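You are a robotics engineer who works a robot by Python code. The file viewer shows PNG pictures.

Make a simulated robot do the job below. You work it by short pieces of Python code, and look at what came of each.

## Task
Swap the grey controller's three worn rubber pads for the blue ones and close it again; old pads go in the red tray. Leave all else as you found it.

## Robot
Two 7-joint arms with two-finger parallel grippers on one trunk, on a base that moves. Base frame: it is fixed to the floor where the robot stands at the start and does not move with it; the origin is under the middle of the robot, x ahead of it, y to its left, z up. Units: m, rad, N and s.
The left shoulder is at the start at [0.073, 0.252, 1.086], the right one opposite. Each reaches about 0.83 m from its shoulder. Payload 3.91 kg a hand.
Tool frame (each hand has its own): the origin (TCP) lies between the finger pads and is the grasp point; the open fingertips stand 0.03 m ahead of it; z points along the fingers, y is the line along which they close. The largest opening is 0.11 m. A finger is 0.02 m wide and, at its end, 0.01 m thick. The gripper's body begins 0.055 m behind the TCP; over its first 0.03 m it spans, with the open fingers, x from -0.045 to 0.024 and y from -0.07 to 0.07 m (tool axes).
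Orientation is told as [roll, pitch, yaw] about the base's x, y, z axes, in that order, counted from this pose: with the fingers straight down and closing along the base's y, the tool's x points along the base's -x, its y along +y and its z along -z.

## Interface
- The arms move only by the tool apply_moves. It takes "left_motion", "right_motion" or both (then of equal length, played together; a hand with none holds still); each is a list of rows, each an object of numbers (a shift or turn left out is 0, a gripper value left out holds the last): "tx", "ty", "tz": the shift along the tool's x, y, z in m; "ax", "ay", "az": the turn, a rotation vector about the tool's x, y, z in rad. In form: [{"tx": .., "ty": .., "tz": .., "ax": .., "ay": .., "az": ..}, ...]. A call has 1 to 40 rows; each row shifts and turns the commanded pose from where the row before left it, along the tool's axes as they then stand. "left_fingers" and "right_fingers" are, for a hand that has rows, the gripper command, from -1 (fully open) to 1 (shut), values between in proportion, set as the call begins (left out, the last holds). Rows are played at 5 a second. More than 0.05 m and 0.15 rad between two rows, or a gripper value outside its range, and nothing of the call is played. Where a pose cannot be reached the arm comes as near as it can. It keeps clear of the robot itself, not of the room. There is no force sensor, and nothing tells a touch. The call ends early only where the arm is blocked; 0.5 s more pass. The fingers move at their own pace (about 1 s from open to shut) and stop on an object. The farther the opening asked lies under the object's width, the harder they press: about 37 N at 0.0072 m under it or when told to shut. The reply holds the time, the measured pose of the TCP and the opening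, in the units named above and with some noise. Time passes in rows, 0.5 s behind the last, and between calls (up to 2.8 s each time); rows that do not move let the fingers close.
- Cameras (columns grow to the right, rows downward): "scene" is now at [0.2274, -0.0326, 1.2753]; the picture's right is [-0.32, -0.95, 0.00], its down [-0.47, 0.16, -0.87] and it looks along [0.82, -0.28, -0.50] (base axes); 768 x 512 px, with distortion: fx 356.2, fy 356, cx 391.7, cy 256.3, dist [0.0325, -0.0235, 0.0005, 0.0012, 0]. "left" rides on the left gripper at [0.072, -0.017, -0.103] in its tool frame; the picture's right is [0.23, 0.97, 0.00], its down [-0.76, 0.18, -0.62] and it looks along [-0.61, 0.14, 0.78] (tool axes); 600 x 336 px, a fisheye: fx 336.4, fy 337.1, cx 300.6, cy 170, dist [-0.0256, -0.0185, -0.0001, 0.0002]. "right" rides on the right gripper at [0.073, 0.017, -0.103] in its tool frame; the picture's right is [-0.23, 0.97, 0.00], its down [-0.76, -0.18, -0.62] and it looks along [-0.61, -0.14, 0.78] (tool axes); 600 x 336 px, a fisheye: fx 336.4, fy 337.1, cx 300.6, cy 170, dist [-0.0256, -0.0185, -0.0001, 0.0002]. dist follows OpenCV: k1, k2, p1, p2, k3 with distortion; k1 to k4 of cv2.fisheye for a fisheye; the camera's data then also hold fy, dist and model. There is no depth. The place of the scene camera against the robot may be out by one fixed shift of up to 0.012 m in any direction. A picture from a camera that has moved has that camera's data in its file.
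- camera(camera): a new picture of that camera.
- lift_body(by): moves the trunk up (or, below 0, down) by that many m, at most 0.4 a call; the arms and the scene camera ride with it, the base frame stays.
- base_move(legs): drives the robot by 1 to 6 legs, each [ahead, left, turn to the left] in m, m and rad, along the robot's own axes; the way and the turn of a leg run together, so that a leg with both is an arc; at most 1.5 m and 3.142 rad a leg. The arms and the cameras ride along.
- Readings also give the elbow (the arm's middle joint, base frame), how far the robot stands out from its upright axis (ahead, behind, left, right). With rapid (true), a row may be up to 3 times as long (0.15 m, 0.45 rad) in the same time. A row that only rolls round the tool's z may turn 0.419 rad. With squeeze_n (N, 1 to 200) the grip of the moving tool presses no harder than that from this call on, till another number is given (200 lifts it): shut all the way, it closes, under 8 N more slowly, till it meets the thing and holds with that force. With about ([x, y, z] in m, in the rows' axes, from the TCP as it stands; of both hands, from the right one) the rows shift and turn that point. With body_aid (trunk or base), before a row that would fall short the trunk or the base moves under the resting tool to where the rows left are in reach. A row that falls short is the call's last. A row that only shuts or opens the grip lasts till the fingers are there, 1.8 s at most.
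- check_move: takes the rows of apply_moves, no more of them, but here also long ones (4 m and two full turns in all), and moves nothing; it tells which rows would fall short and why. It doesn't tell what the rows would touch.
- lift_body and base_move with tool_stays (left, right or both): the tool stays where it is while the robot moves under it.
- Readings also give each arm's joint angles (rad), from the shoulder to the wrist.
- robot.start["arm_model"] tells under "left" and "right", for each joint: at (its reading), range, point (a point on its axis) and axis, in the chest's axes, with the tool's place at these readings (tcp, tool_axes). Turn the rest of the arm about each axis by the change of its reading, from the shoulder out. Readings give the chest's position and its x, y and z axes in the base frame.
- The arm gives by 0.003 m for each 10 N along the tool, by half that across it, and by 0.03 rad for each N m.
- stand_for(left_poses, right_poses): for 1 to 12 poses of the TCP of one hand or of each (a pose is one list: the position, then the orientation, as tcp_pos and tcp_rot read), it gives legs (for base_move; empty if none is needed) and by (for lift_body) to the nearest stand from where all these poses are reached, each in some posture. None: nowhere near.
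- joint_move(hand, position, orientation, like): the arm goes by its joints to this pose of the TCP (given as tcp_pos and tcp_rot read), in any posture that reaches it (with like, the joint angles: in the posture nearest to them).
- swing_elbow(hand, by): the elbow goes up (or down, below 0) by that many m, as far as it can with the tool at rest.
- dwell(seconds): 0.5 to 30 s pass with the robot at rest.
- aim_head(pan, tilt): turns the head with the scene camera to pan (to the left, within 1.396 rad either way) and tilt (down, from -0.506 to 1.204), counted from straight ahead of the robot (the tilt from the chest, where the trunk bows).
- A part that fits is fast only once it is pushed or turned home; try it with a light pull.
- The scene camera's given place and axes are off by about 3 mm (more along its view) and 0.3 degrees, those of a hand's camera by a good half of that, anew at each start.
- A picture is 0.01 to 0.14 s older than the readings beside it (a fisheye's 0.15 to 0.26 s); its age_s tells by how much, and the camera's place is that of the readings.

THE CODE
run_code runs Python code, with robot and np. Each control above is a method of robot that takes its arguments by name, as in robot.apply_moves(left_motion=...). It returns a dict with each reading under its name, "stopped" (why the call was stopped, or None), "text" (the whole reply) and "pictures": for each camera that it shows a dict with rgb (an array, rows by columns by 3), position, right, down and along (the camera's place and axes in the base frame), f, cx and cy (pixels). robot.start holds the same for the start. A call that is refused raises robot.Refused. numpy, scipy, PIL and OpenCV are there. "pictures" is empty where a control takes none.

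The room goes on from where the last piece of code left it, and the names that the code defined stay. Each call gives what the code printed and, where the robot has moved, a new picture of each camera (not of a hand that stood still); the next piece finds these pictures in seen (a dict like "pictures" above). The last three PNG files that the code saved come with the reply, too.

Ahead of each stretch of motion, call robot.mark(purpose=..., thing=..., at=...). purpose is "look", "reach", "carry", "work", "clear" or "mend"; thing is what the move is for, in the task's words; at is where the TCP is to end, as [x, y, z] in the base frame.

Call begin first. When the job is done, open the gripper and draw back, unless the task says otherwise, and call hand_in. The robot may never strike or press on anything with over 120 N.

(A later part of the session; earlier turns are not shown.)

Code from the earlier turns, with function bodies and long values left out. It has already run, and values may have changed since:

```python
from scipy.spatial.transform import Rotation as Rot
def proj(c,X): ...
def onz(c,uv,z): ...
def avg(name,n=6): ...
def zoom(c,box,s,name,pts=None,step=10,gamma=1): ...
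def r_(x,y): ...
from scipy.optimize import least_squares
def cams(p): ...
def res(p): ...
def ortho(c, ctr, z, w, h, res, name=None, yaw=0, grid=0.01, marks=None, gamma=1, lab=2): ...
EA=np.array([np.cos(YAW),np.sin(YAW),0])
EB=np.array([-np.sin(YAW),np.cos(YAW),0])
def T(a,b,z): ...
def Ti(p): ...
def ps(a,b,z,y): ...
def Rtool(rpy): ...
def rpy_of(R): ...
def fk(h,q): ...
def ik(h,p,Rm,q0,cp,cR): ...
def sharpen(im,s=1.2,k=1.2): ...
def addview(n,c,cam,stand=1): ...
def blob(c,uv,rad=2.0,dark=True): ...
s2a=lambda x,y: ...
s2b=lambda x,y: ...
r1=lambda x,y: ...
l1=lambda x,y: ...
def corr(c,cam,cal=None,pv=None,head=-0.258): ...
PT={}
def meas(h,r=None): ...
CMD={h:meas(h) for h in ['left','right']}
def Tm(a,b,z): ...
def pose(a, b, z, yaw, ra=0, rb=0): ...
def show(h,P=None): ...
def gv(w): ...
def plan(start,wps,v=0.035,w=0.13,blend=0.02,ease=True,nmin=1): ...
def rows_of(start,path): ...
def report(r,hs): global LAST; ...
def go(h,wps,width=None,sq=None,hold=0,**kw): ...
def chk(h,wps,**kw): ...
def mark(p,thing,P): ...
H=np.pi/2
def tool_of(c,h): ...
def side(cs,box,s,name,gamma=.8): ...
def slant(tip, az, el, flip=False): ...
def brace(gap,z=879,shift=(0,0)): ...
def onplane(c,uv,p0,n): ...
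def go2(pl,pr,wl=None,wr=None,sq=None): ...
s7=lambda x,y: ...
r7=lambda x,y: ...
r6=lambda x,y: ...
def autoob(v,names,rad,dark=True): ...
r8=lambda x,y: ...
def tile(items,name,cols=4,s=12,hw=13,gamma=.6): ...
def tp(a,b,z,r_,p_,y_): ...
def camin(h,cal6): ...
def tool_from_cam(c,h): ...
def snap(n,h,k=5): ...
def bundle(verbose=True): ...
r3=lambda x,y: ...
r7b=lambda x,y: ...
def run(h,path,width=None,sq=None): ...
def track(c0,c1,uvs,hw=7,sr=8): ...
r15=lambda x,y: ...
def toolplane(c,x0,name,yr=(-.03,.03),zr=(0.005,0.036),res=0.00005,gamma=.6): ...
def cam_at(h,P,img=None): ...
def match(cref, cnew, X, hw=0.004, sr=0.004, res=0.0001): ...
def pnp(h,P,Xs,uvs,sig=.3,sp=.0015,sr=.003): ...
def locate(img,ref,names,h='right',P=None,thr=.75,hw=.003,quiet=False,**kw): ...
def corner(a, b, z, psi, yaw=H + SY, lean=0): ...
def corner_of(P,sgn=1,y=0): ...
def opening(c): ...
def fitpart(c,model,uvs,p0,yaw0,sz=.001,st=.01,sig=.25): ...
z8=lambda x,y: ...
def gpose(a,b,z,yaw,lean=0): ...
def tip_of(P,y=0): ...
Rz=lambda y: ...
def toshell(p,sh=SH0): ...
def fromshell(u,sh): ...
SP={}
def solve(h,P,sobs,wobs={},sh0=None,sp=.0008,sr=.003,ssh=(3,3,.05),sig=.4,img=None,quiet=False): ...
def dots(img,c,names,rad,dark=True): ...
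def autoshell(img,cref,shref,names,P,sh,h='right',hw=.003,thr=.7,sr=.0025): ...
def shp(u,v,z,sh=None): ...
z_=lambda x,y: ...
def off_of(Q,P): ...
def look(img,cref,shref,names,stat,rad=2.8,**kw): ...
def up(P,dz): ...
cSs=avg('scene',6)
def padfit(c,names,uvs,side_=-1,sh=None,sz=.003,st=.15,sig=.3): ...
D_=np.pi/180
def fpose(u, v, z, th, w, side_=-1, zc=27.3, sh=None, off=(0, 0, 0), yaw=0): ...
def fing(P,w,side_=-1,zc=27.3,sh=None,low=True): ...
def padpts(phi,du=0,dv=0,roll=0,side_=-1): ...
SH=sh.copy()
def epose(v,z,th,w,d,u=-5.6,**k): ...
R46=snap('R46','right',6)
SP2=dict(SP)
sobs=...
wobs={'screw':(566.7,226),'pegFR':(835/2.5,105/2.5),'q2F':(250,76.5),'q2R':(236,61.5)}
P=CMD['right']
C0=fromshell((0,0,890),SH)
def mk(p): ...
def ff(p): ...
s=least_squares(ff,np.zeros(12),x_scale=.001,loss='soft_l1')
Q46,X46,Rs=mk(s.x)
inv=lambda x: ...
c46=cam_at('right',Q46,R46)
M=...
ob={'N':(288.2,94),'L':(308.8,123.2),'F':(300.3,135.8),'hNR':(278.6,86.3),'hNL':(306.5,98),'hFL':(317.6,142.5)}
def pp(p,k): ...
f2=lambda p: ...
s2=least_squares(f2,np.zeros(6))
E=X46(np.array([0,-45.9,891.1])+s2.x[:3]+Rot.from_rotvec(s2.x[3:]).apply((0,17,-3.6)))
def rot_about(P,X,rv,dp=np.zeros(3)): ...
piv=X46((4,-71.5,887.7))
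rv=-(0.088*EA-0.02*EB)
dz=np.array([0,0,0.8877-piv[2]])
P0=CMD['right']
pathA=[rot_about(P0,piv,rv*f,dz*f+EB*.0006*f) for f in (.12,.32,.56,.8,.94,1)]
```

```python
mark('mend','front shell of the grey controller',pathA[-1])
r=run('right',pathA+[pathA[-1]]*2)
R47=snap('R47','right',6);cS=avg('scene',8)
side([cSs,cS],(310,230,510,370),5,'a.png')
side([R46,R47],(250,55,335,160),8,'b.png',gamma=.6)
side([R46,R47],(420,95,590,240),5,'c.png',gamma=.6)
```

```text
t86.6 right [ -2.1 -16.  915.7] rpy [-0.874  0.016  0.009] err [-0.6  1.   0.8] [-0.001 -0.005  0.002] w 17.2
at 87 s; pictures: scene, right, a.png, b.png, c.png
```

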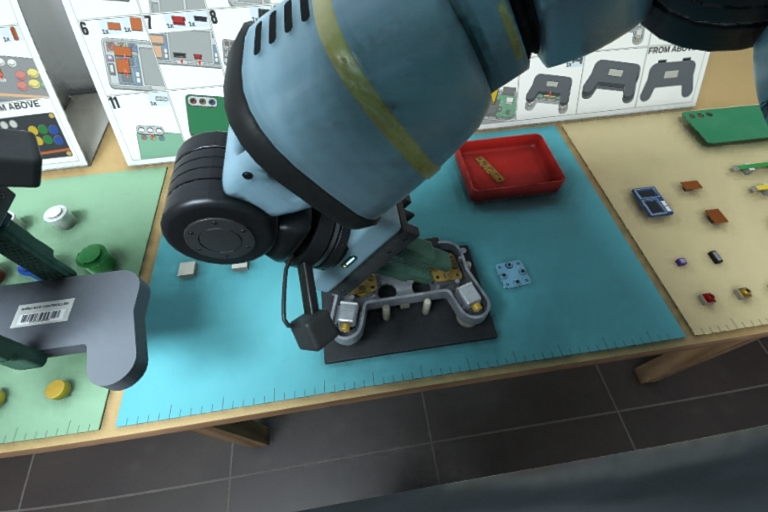

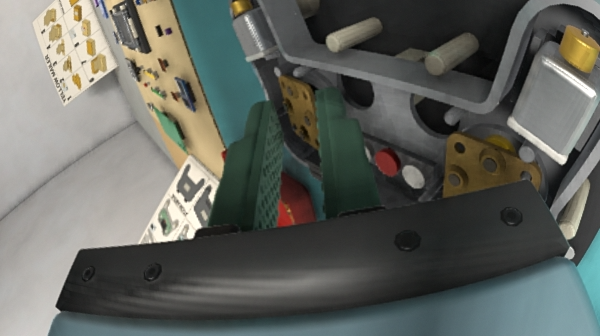

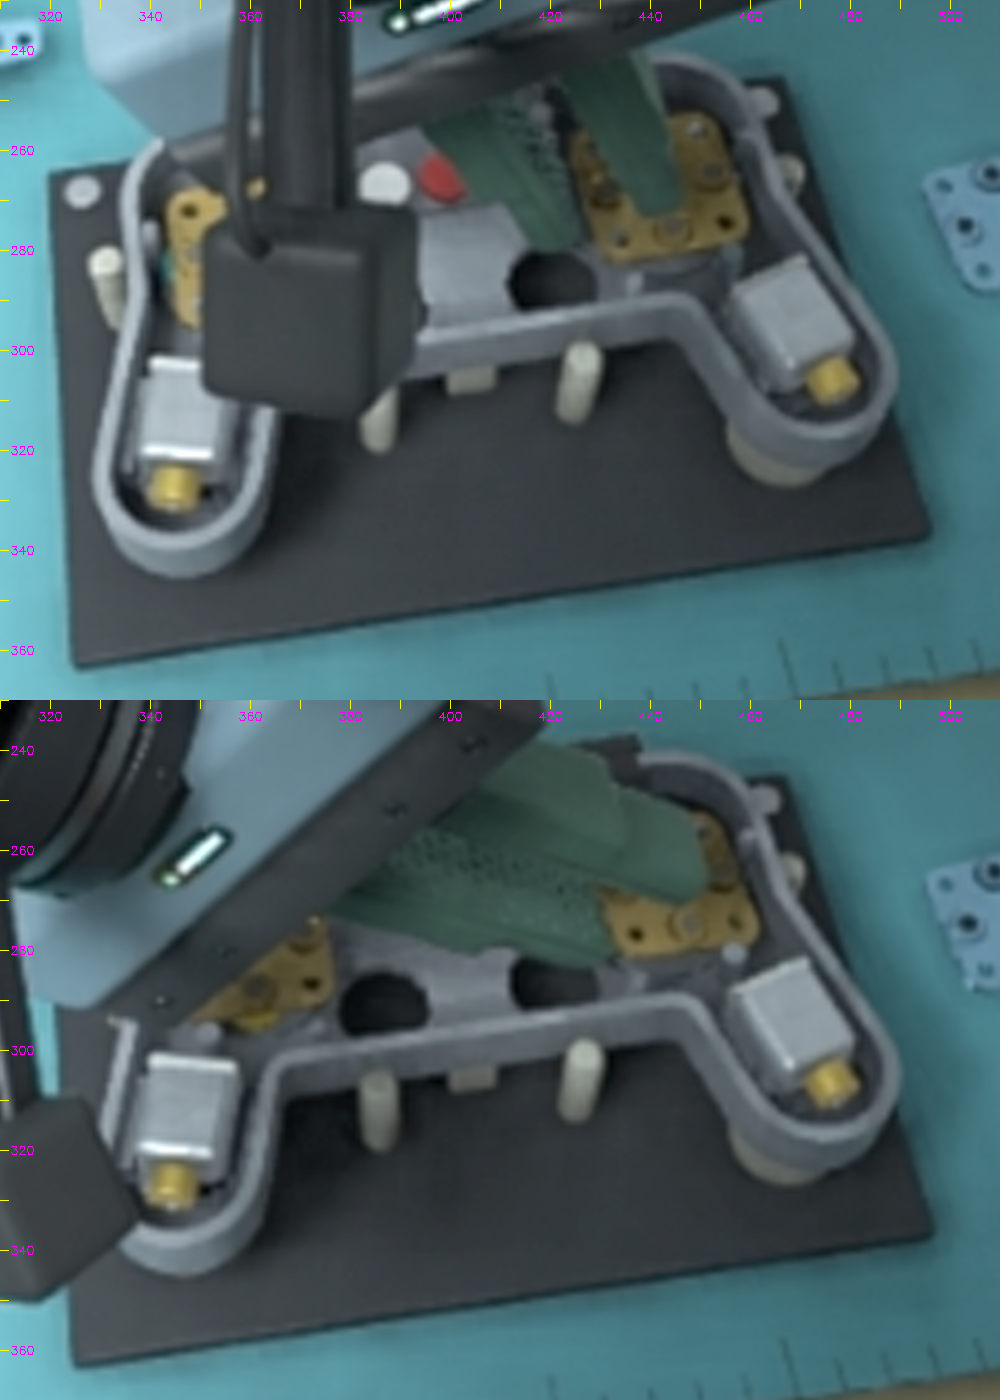

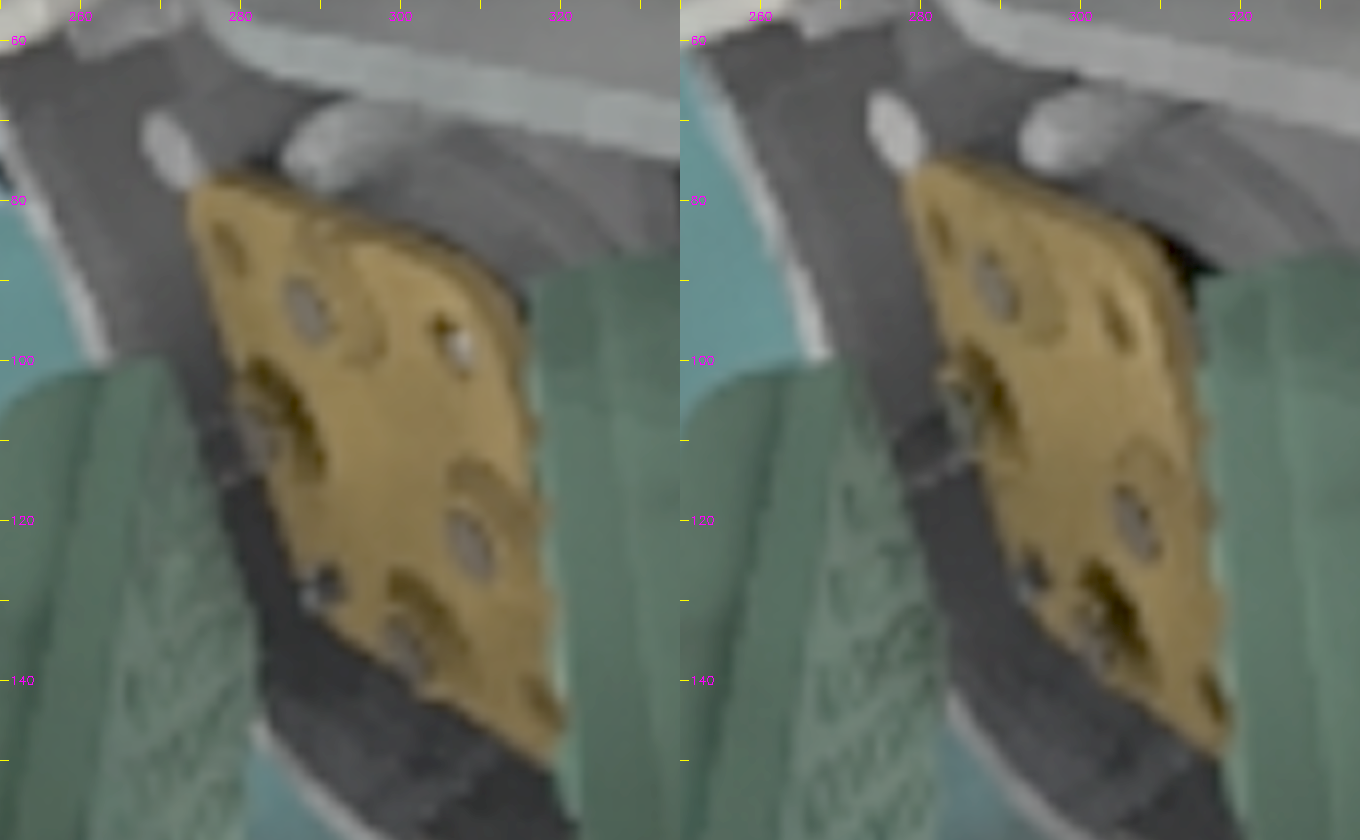

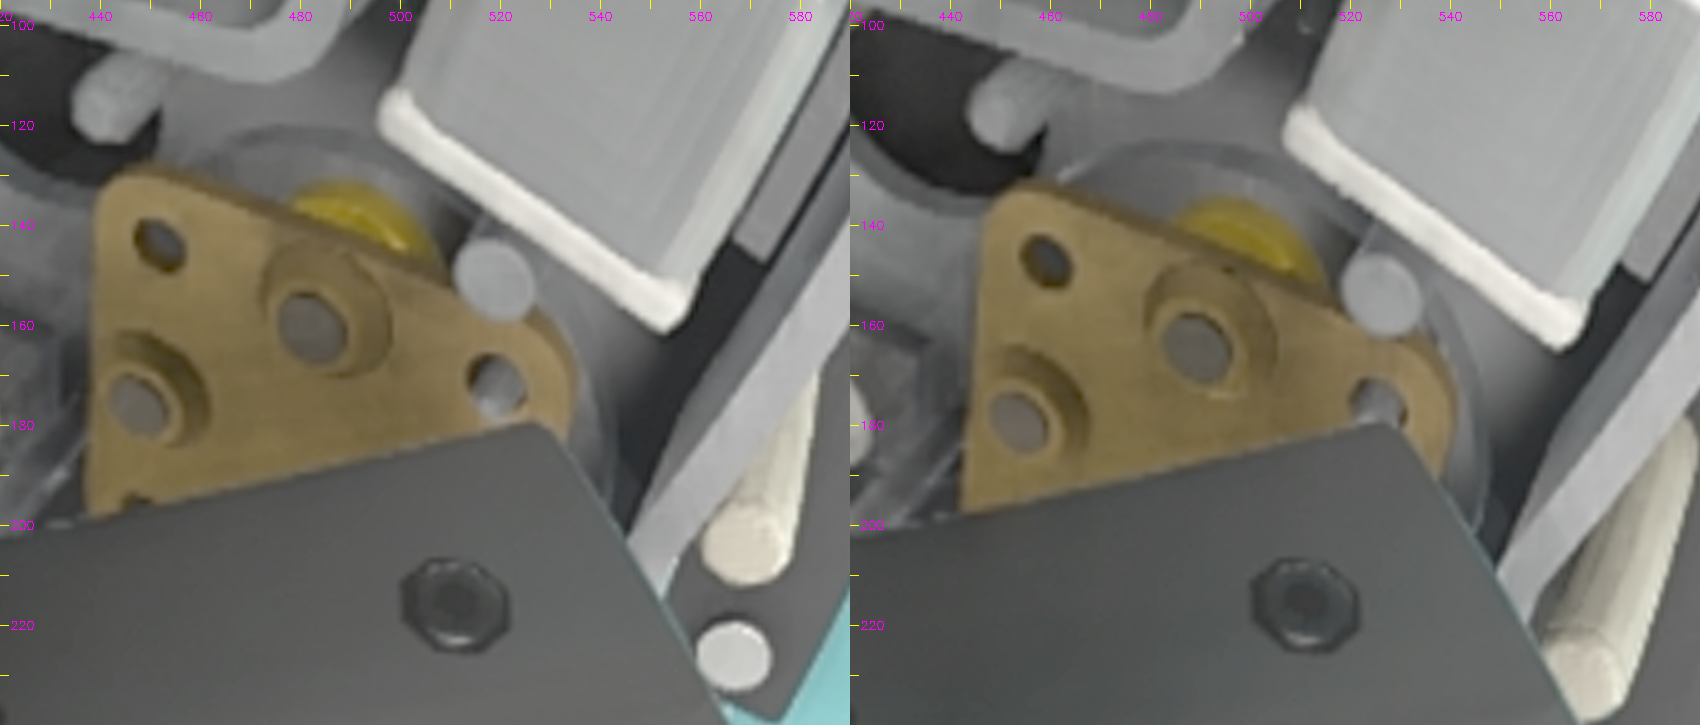

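```python
PT['pegL']=onz(c46,(569.5,203.5),0.8877) if 'pegL' not in PT else PT['pegL']
print(np.round(Ti(PT['pegL'])*1000,1))
SP.update(oLN=SP2['oLN'],oLR=SP2['oLR'])
ks=['supFR','fpinR','fpinL','supFL','oLN','oLR']
tr=track(R46,R47,[sobs[k]+(sobs[k][0]+6,sobs[k][1]+(2 if k[-1]!='R' or k=='oLR' else -2)) for k in ks],hw=7,sr=6);print(tr.round(2))
so={k:np.array(sobs[k])+t_[:2] for k,t_ in zip(ks,tr)}
zoom(R47,(310,10,470,90),6,'a.png',gamma=.7)
Q,sh=solve('right',CMD['right'],so,{'pegL':(566,229),'pegFR':(335.5,43)},sp=.0012,sr=.005,sig=.6)
c47=cam_at('right',Q,R47)
def tiltfit(c,ob,sh,side_=-1,Q=None):
    M={'F':(12,0,0),'L':(0,12,0),'N':(-12,0,0),'R':(0,-12,0),'hFL':(12,12,-1.6),'hNR':(-12,-12,-1.6),'hFR':(12,-12,-1.6),'hNL':(-12,12,-1.6)}
    loc=lambda p,m:np.array([0,62.9*side_,887.5])+p[:3]+Rot.from_rotvec(p[3:]).apply(np.array(m)+(0,-17*side_,3.6))
    f2=lambda p:np.r_[((proj(c,np.array([fromshell(loc(p,M[k]),sh) for k in ob]))-np.array(list(ob.values())))/.4).ravel(),p[:2]/1.,p[2]/.7,p[4]/.05]
    s2=least_squares(f2,np.zeros(6),loss='soft_l1');E=loc(s2.x,(0,-17*side_,-3.6));print('pad pivot shift',s2.x[:3].round(2),'rot',s2.x[3:].round(3),'res',(s2.fun[:2*len(ob)]*.4).round(1),'edge',E.round(2))
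    if Q is not None: print('edge in tool',np.round(Q[1].T@(fromshell(E,sh)-Q[0])*1000,2))
    return s2.x,E
p47,E47=tiltfit(c47,{'N':(289.4,90.7),'L':(306.8,120.2),'F':(300.6,134.8),'hNR':(282.2,83.8),'hNL':(304.6,94.6),'hFL':(316.3,143)},sh,Q=Q)
print(fing(Q,18,sh=sh),off_of(Q,CMD['right']))
```

```text
[  6.7  77.6 887.7]
[[ 5.46 -2.28  0.97]
 [ 6.31 -1.51  0.94]
 [ 9.08  1.23  0.99]
 [ 7.34  3.09  0.9 ]
 [ 7.16  3.85  0.86]
 [ 6.12  3.19  0.93]]
hand right [ -1.4 -16.7 916.2] rpy [-0.87   0.025  0.006] off [0.07 0.27 1.33] [ 0.0035  0.0046 -0.0014] shell [5.72  0.363 0.   ] 
   supFR 0.3 fpinR 0.1 fpinL 1.3 supFL 1.0 oLN 2.6 oLR 1.5 pegL 0.6 pegFR 4.5
pad pivot shift [-0.54 -0.05 -0.36] rot [ 0.206 -0.03   0.069] res [ 0.  -0.7  0.4  0.5  0.3  0.5 -0.2  0.1 -0.1  0.  -0.7 -0.5] edge [ -2.99 -29.75 894.04]
edge in tool [-4.63  8.68 23.93]
[ -6.38 -31.82 891.33] [-0.05  0.33  1.25]
at 87 s; pictures: a.png
```

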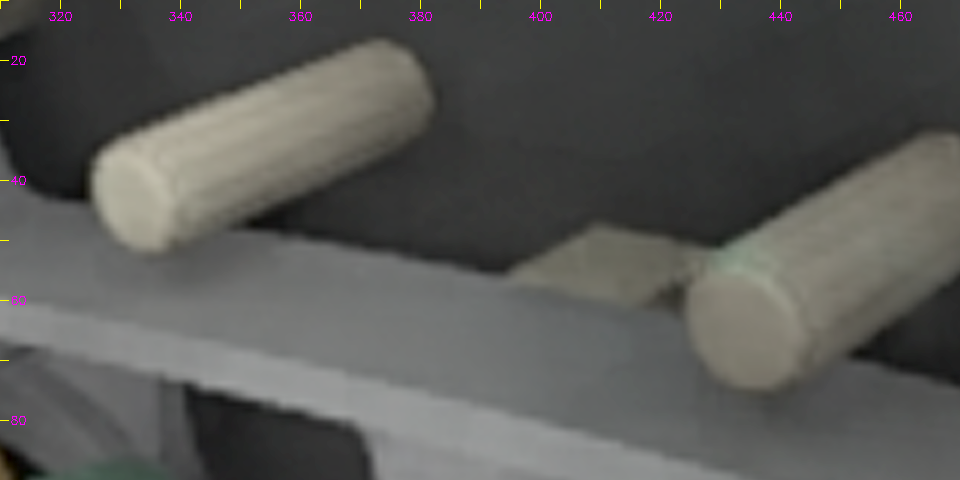

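```python
SH=sh.copy();Q47=Q
P1=(CMD['right'][0]+np.array([0,0,.0015])-EB*.0003,CMD['right'][1])
mark('reach','old right rubber pad',P1)
r=go('right',[P1],width=1.5,sq=5,hold=8,nmin=2)
R48=snap('R48','right',6);cS=avg('scene',8)
side([R47,R48],(250,55,335,160),8,'b.png',gamma=.6)
zoom(cS,(390,230,480,300),12,'a.png',gamma=.8)
```

```text
t89.6 right [ -1.8 -15.4 917.2] rpy [-0.875  0.019  0.013] err [-0.3  1.9  0.8] [-0.002 -0.002  0.006] w 4.0
at 90 s; pictures: scene, right, b.png, a.png
```

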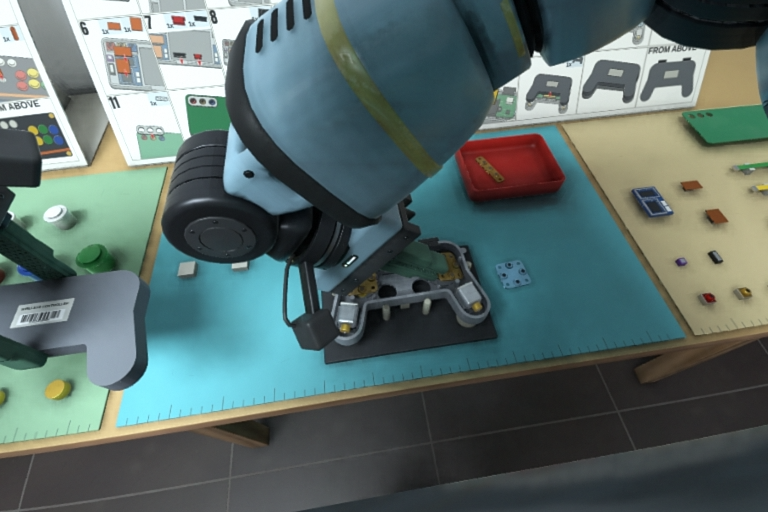

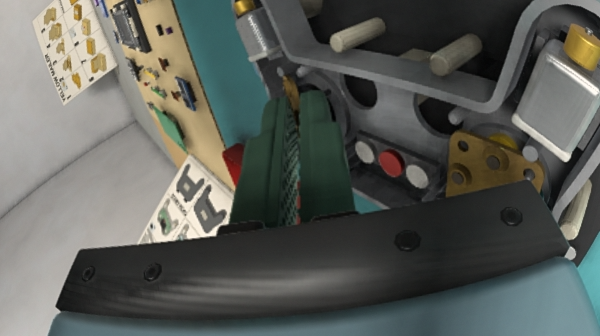

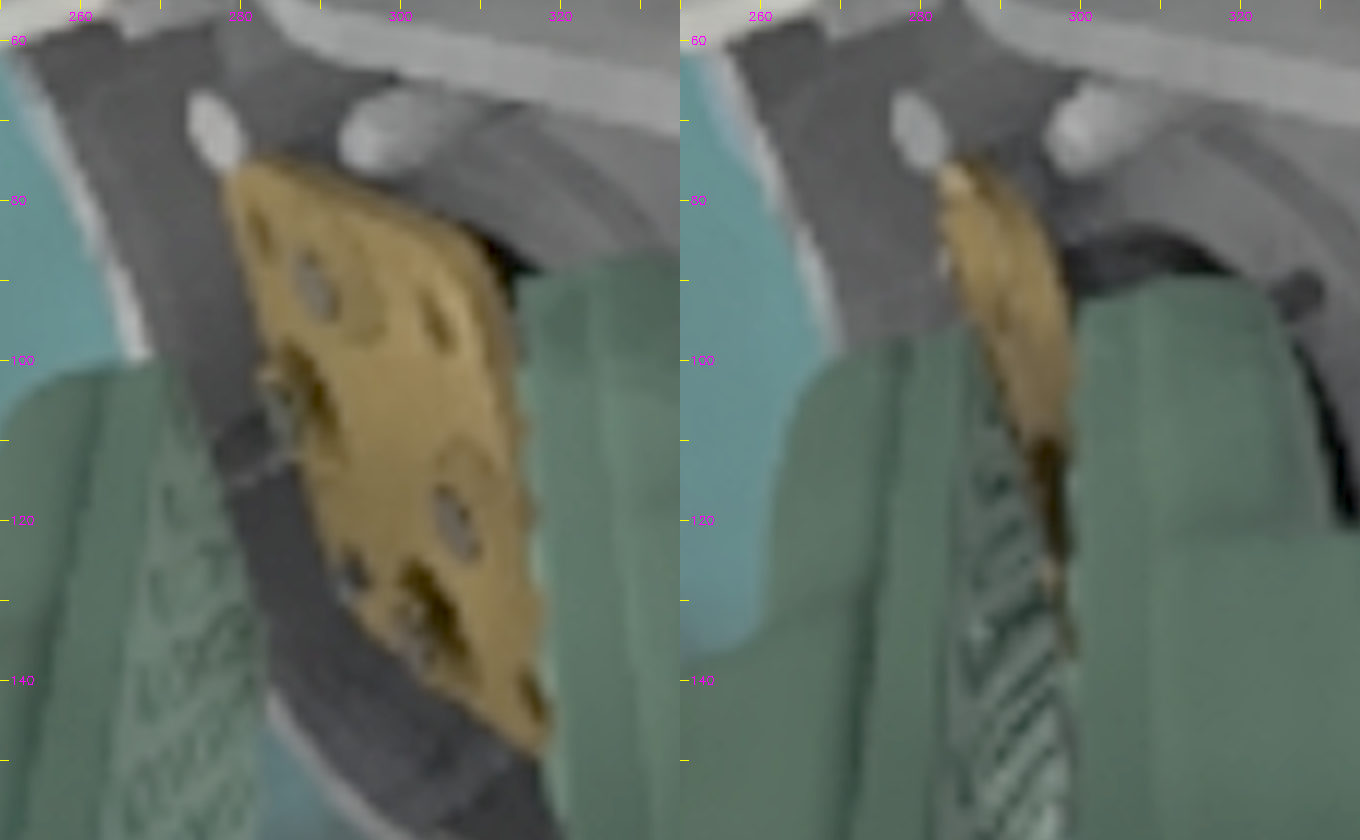

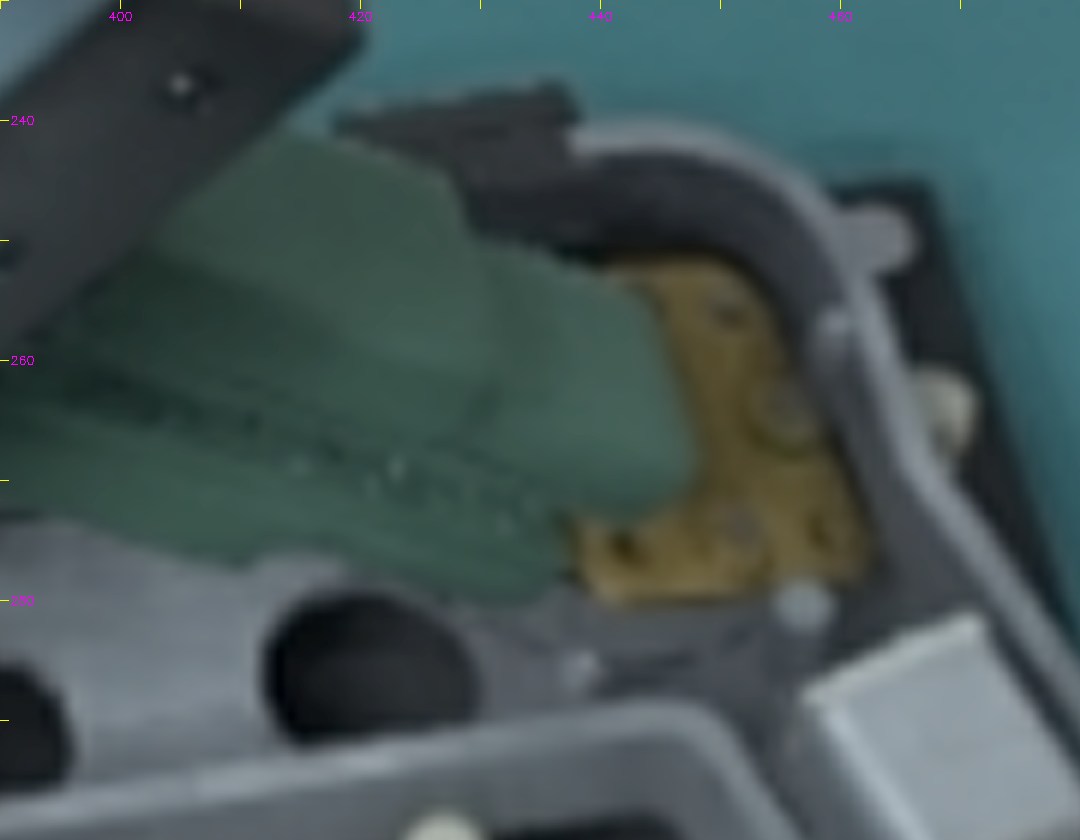

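```python
P0=CMD['right']
dP=lambda P,a,b,z:(P[0]+(EA*a+EB*b+np.array([0,0,z]))/1000,P[1])
path=[dP(P0,0,-.5,1.5),dP(P0,0,-1.2,3.8),dP(P0,0,-1.5,6.5),dP(P0,0,-1.5,9.5),dP(P0,0,-1.5,12)]
mark('carry','old right rubber pad',path[-1])
r=run('right',path+[path[-1]],width=0,sq=7)
R49=snap('R49','right',4);cS2=avg('scene',8)
side([R48,R49],(250,45,345,160),7,'b.png',gamma=.6)
side([cS,cS2],(310,230,510,370),5,'a.png')
```

```text
t90.9 right [ -2.1 -19.4 927.8] rpy [-0.872  0.021  0.012] err [-0.6 -0.6 -0.6] [0.001 0.    0.005] w 3.5
at 91 s; pictures: scene, right, b.png, a.png
```

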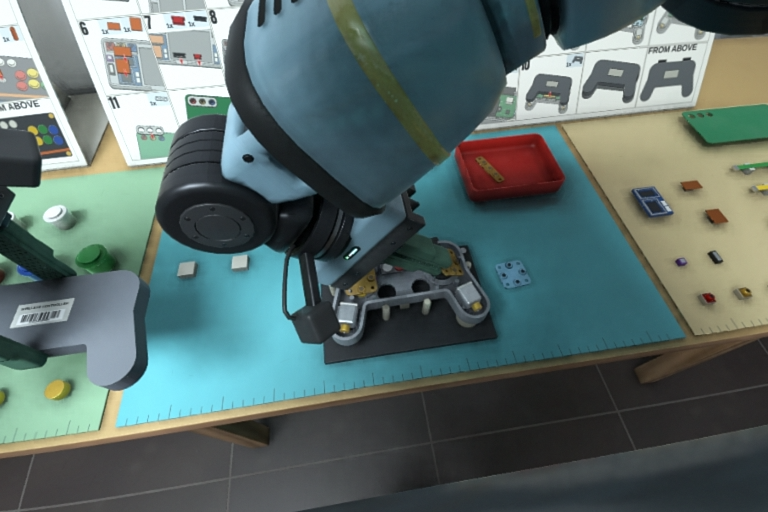

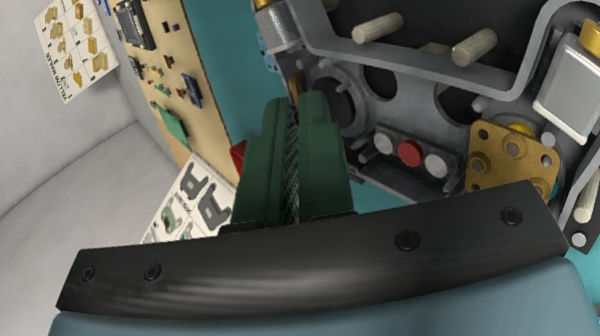

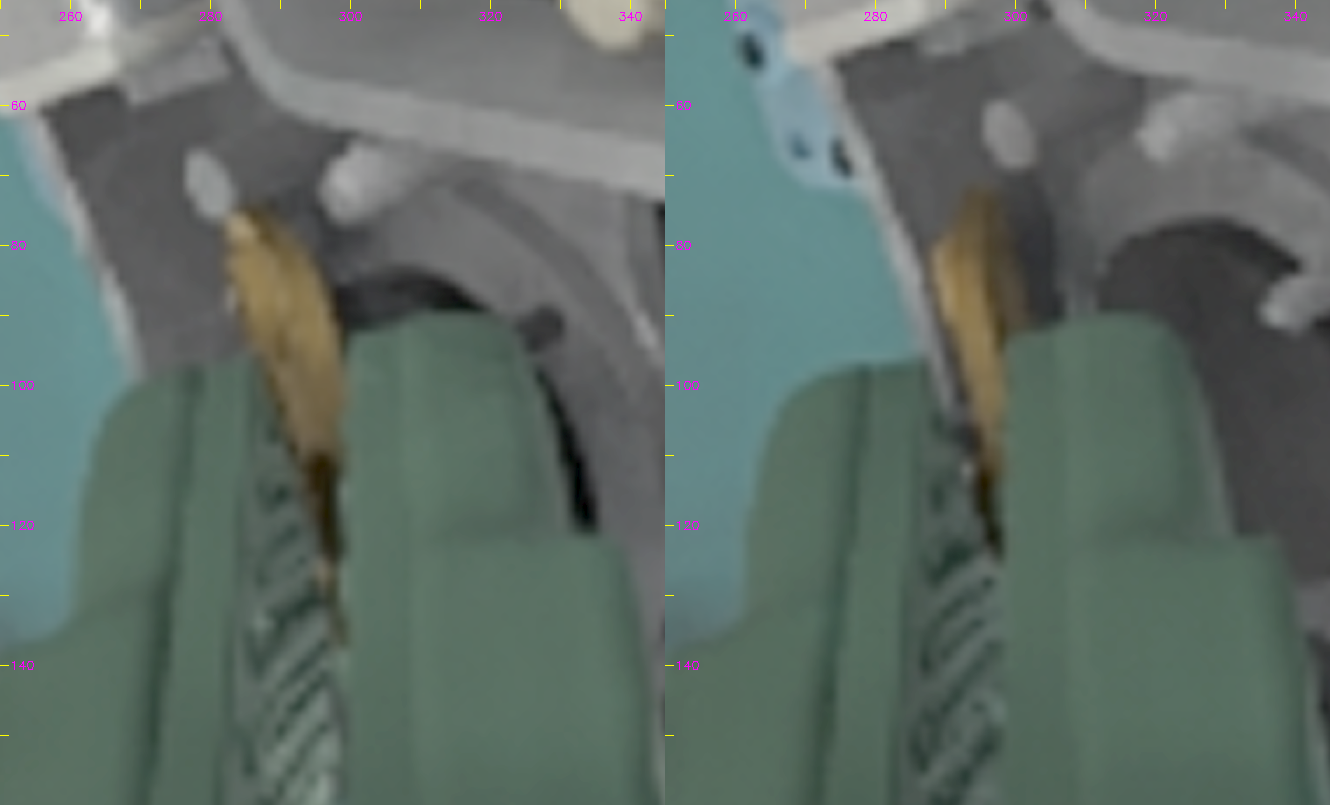

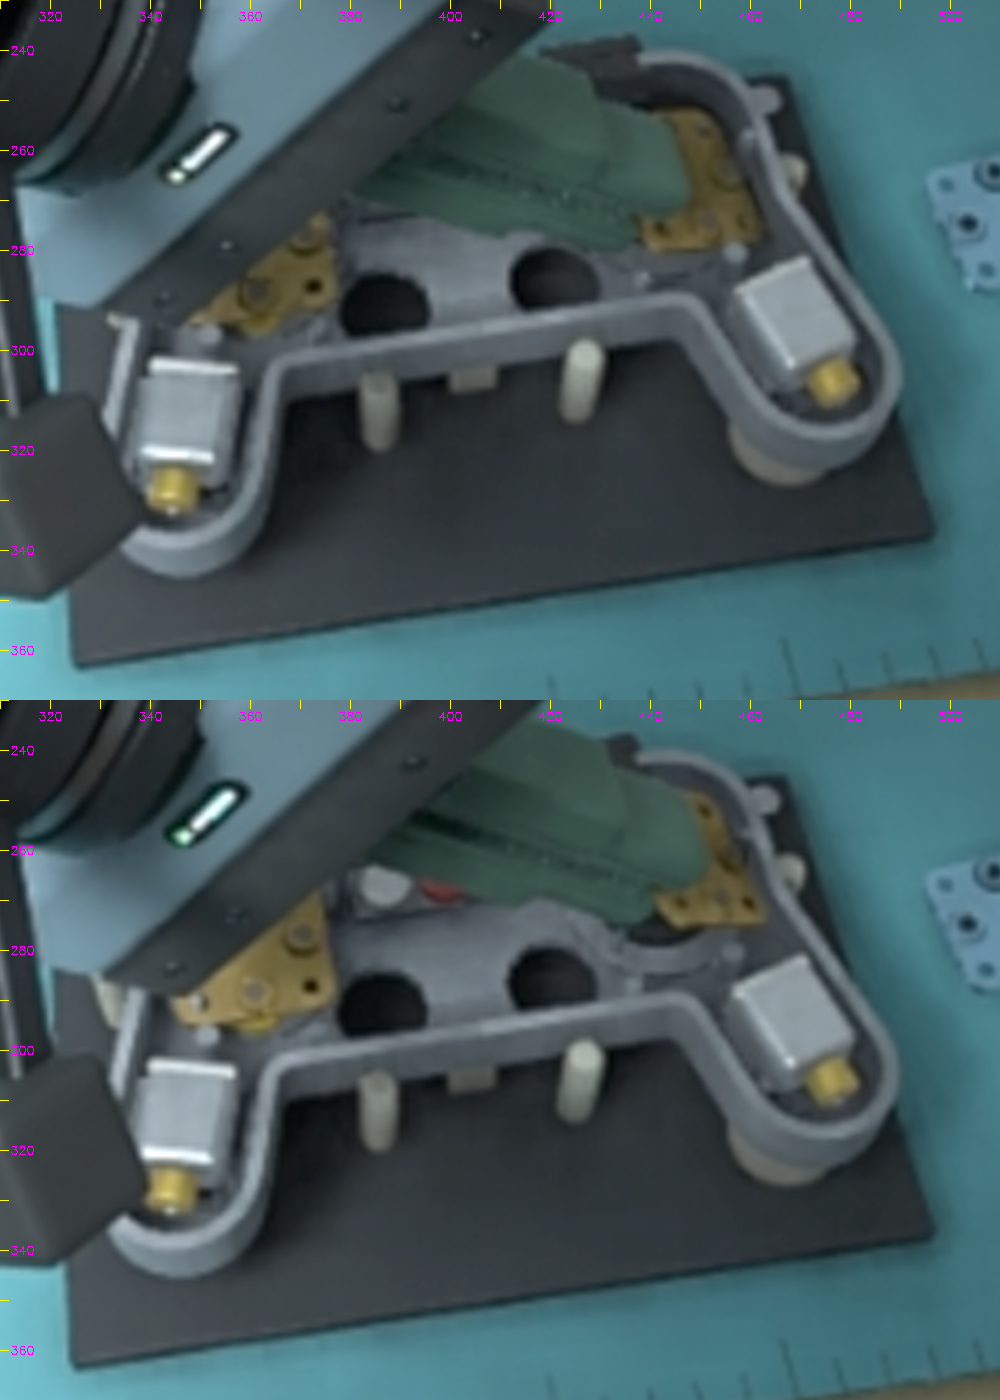

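```python
R_=gpose(0,0,0,0,48*D_)[1]
Pt=(Tm(172,-222,859.8)-R_@np.array([-.004,0,.0555]),R_)
P1=dP(CMD['right'],8,-6,26);P2=dP(Pt,-6,6,42)
print(show('right',Pt),show('right',P1),show('right',P2))
chk('right',[P1,P2,Pt])
```

```text
right [ 168.  -180.8  896.9] rpy [-0.838  0.     0.   ] right [  6.5 -24.8 954.4] rpy [-0.873  0.021  0.007] right [ 162.  -174.8  938.9] rpy [-0.838  0.     0.   ]
every row is in reach
at 91 s; pictures: scene
```

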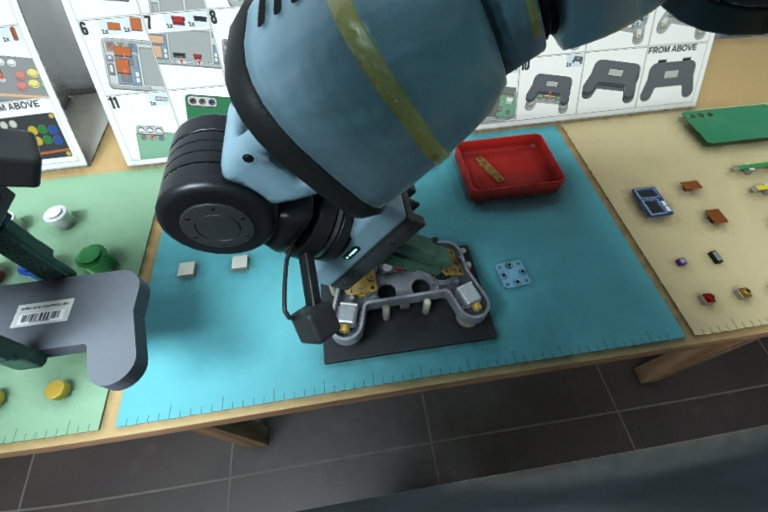

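```python
mark('carry','old right rubber pad',Pt)
r=go('right',[P1,P2,Pt],v=0.028,hold=1)
R50=snap('R50','right',4);cS=avg('scene',8)
zoom(cS,(420,110,600,230),6,'a.png',gamma=.8)
zoom(R50,(200,20,400,170),6,'b.png',gamma=.7)
```

```text
t93.9 right [ 167.2 -181.2  897.7] rpy [-0.841  0.     0.001] err [-0.8 -0.5  0.8] [-0.003 -0.     0.001] w 3.7
at 94 s; pictures: scene, right, a.png, b.png
```

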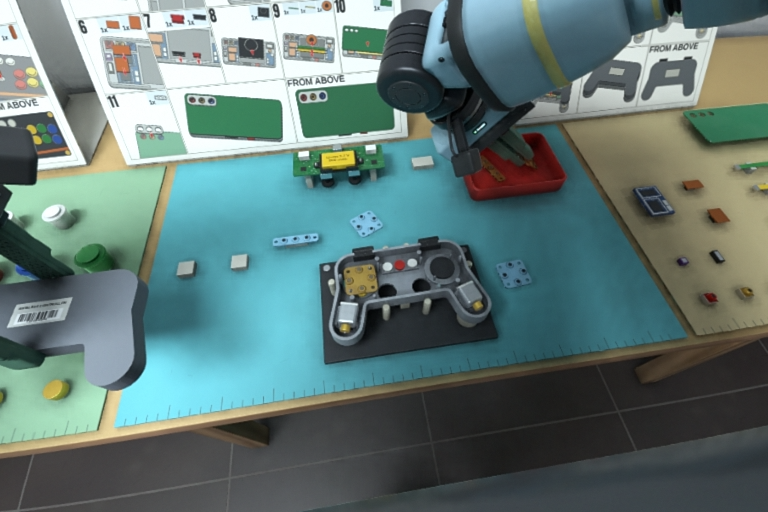

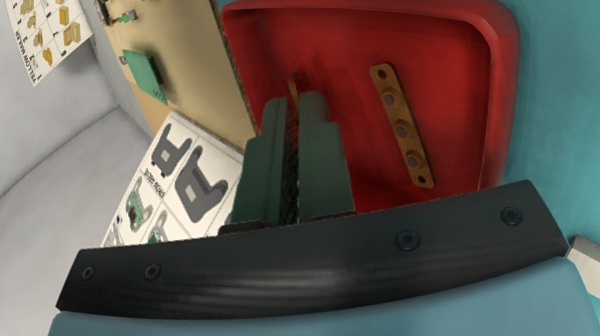

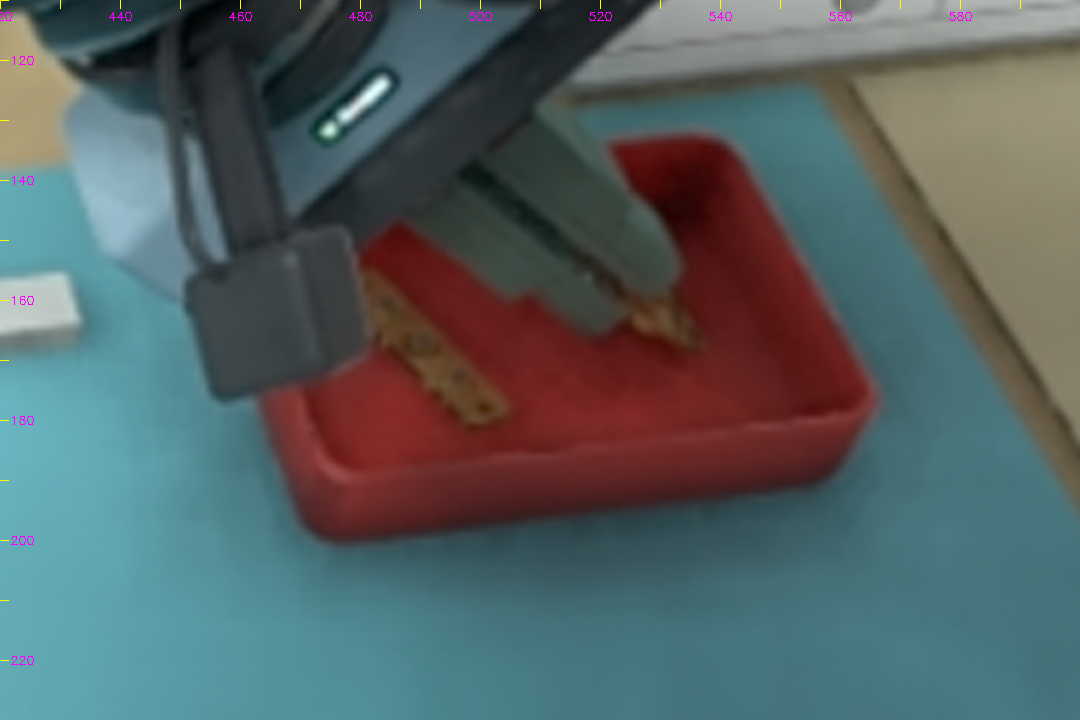

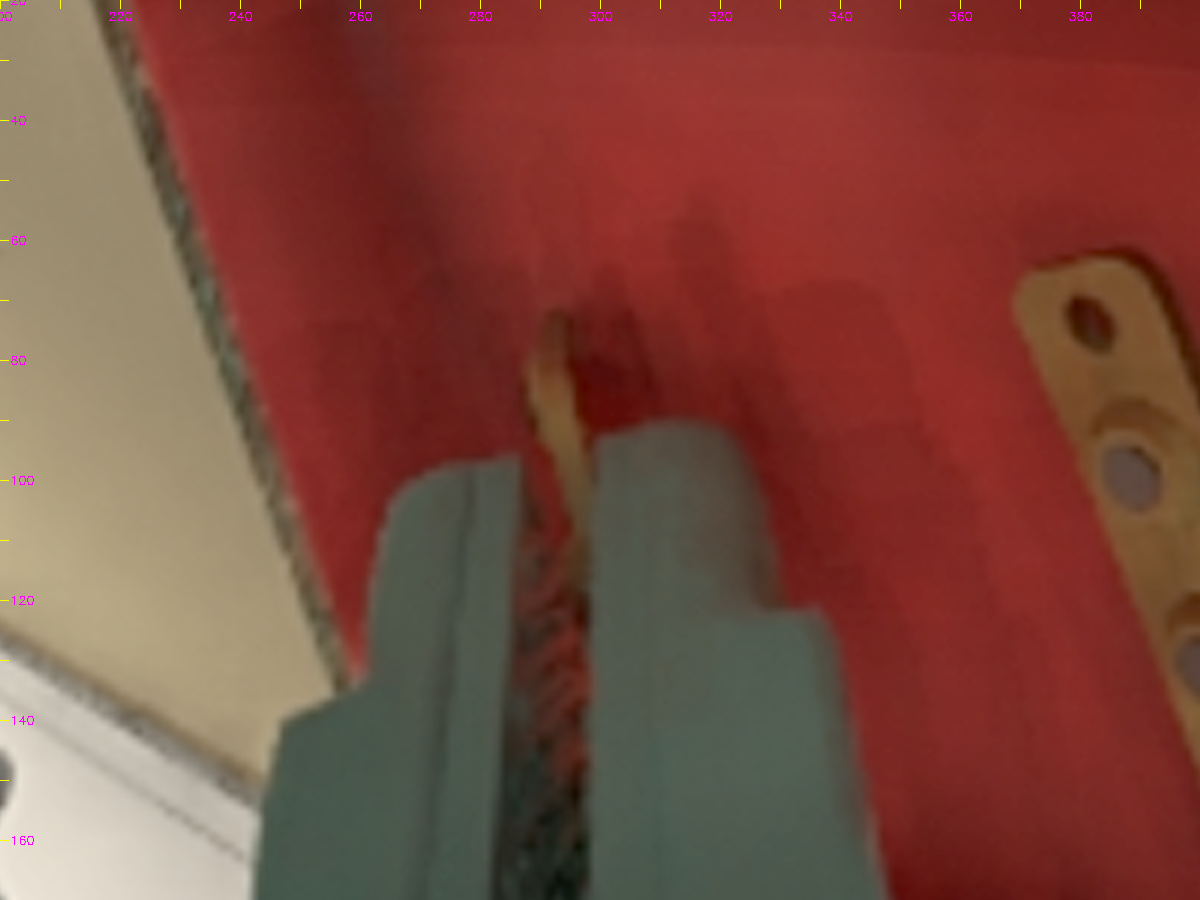

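```python
P0=CMD['right'];Pb=(P0[0]-P0[1][:,2]*.009,P0[1])
mark('clear','old right rubber pad',Pb)
r=run('right',[P0,P0,(P0[0]-P0[1][:,2]*.004,P0[1]),Pb],width=20,sq=20)
q2=np.array([Ti(PT[k])*1000 for k in ('q2F','q2L','q2N','q2R')]);q2c=q2.mean(0)
q2y=np.mean([np.arctan2(*(q2[0]-q2[2])[[1,0]]),np.arctan2(*(q2[1]-q2[3])[[1,0]])-H]);print(q2.round(2),q2c,q2y)
tq=q2c[:2]-9*np.array([np.cos(q2y),np.sin(q2y)])
Pq=gpose(tq[0],tq[1],868,q2y)
mark('reach','blue square pad',Pq)
r=go('right',[dP(Pb,-4,4,30),gpose(tq[0]+25,tq[1]-3,915,q2y,5*D_),Pq],width=43,hold=2)
R51=snap('R51','right',6);cS=avg('scene',8)
zoom(cS,(420,110,600,230),6,'a.png',gamma=.8)
zoom(R51,(200,20,400,200),5,'b.png',gamma=.8)
```

```text
t95.3 right [ 168.  -173.3  902.2] rpy [-0.84  -0.001 -0.001] err [ 0.   0.8 -0.8] [-0.002 -0.001 -0.001] w 20.6
[[  13.66 -134.55  858.2 ]
 [   0.81 -123.47  858.24]
 [ -10.24 -136.41  858.18]
 [   2.77 -147.7   857.93]] [   1.7491 -135.533   858.1347] 0.07904204050447344
t97.8 right [  -9.7 -137.2  896.2] rpy [0.002 0.005 0.083] err [-1.2 -0.9 -0.3] [0.002 0.005 0.004] w 43.8
at 98 s; pictures: scene, right, a.png, b.png
```

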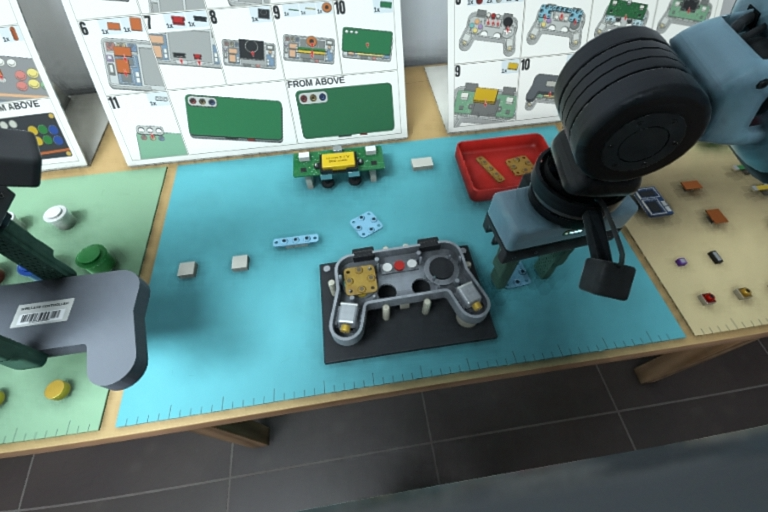

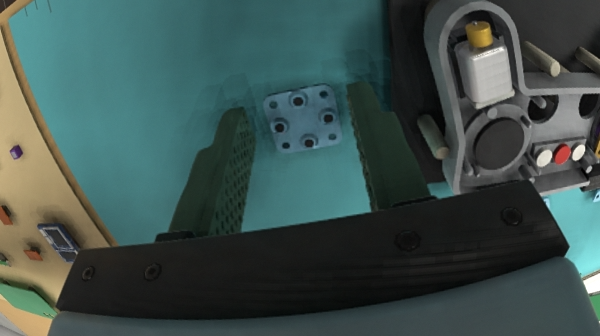

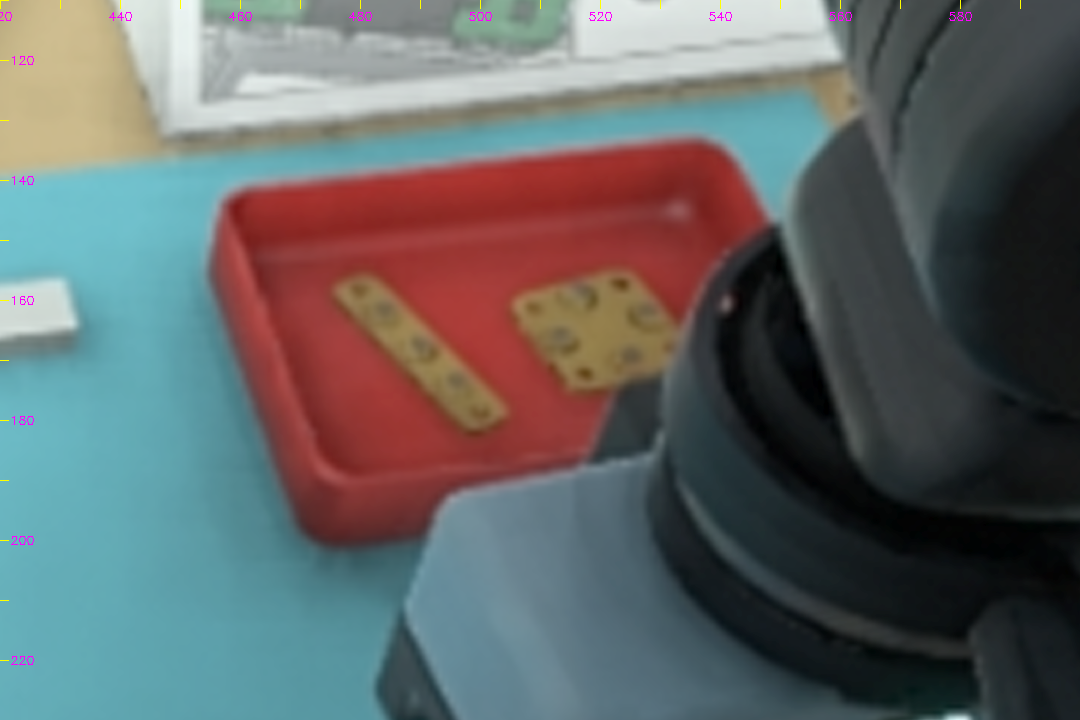

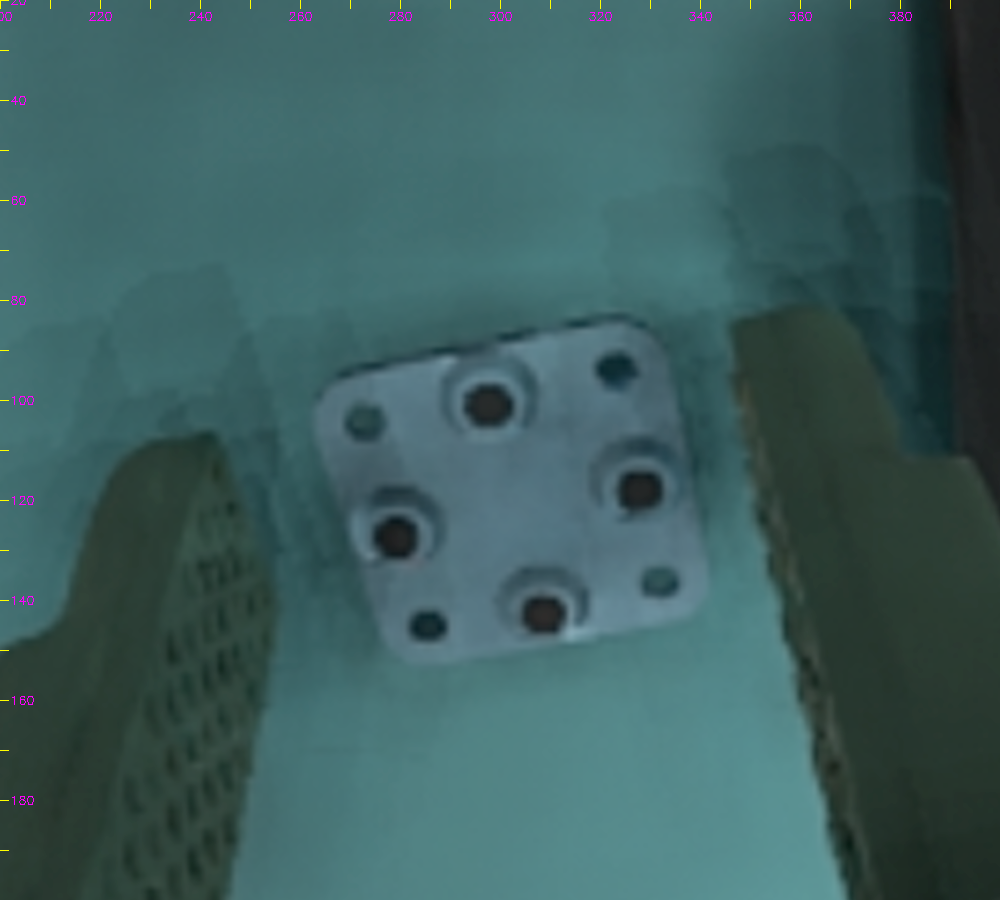

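```python
R51=avg('right',12)
zoom(R51,(255,75,350,160),11,'a.png',gamma=.6)
cS=avg('scene',16)
zoom(cS,(345,205,390,242),20,'b.png',gamma=1)
zoom(R51,(440,90,600,200),7,'c.png',gamma=.7)
```

```text
at 98 s; pictures: a.png, b.png, c.png
```

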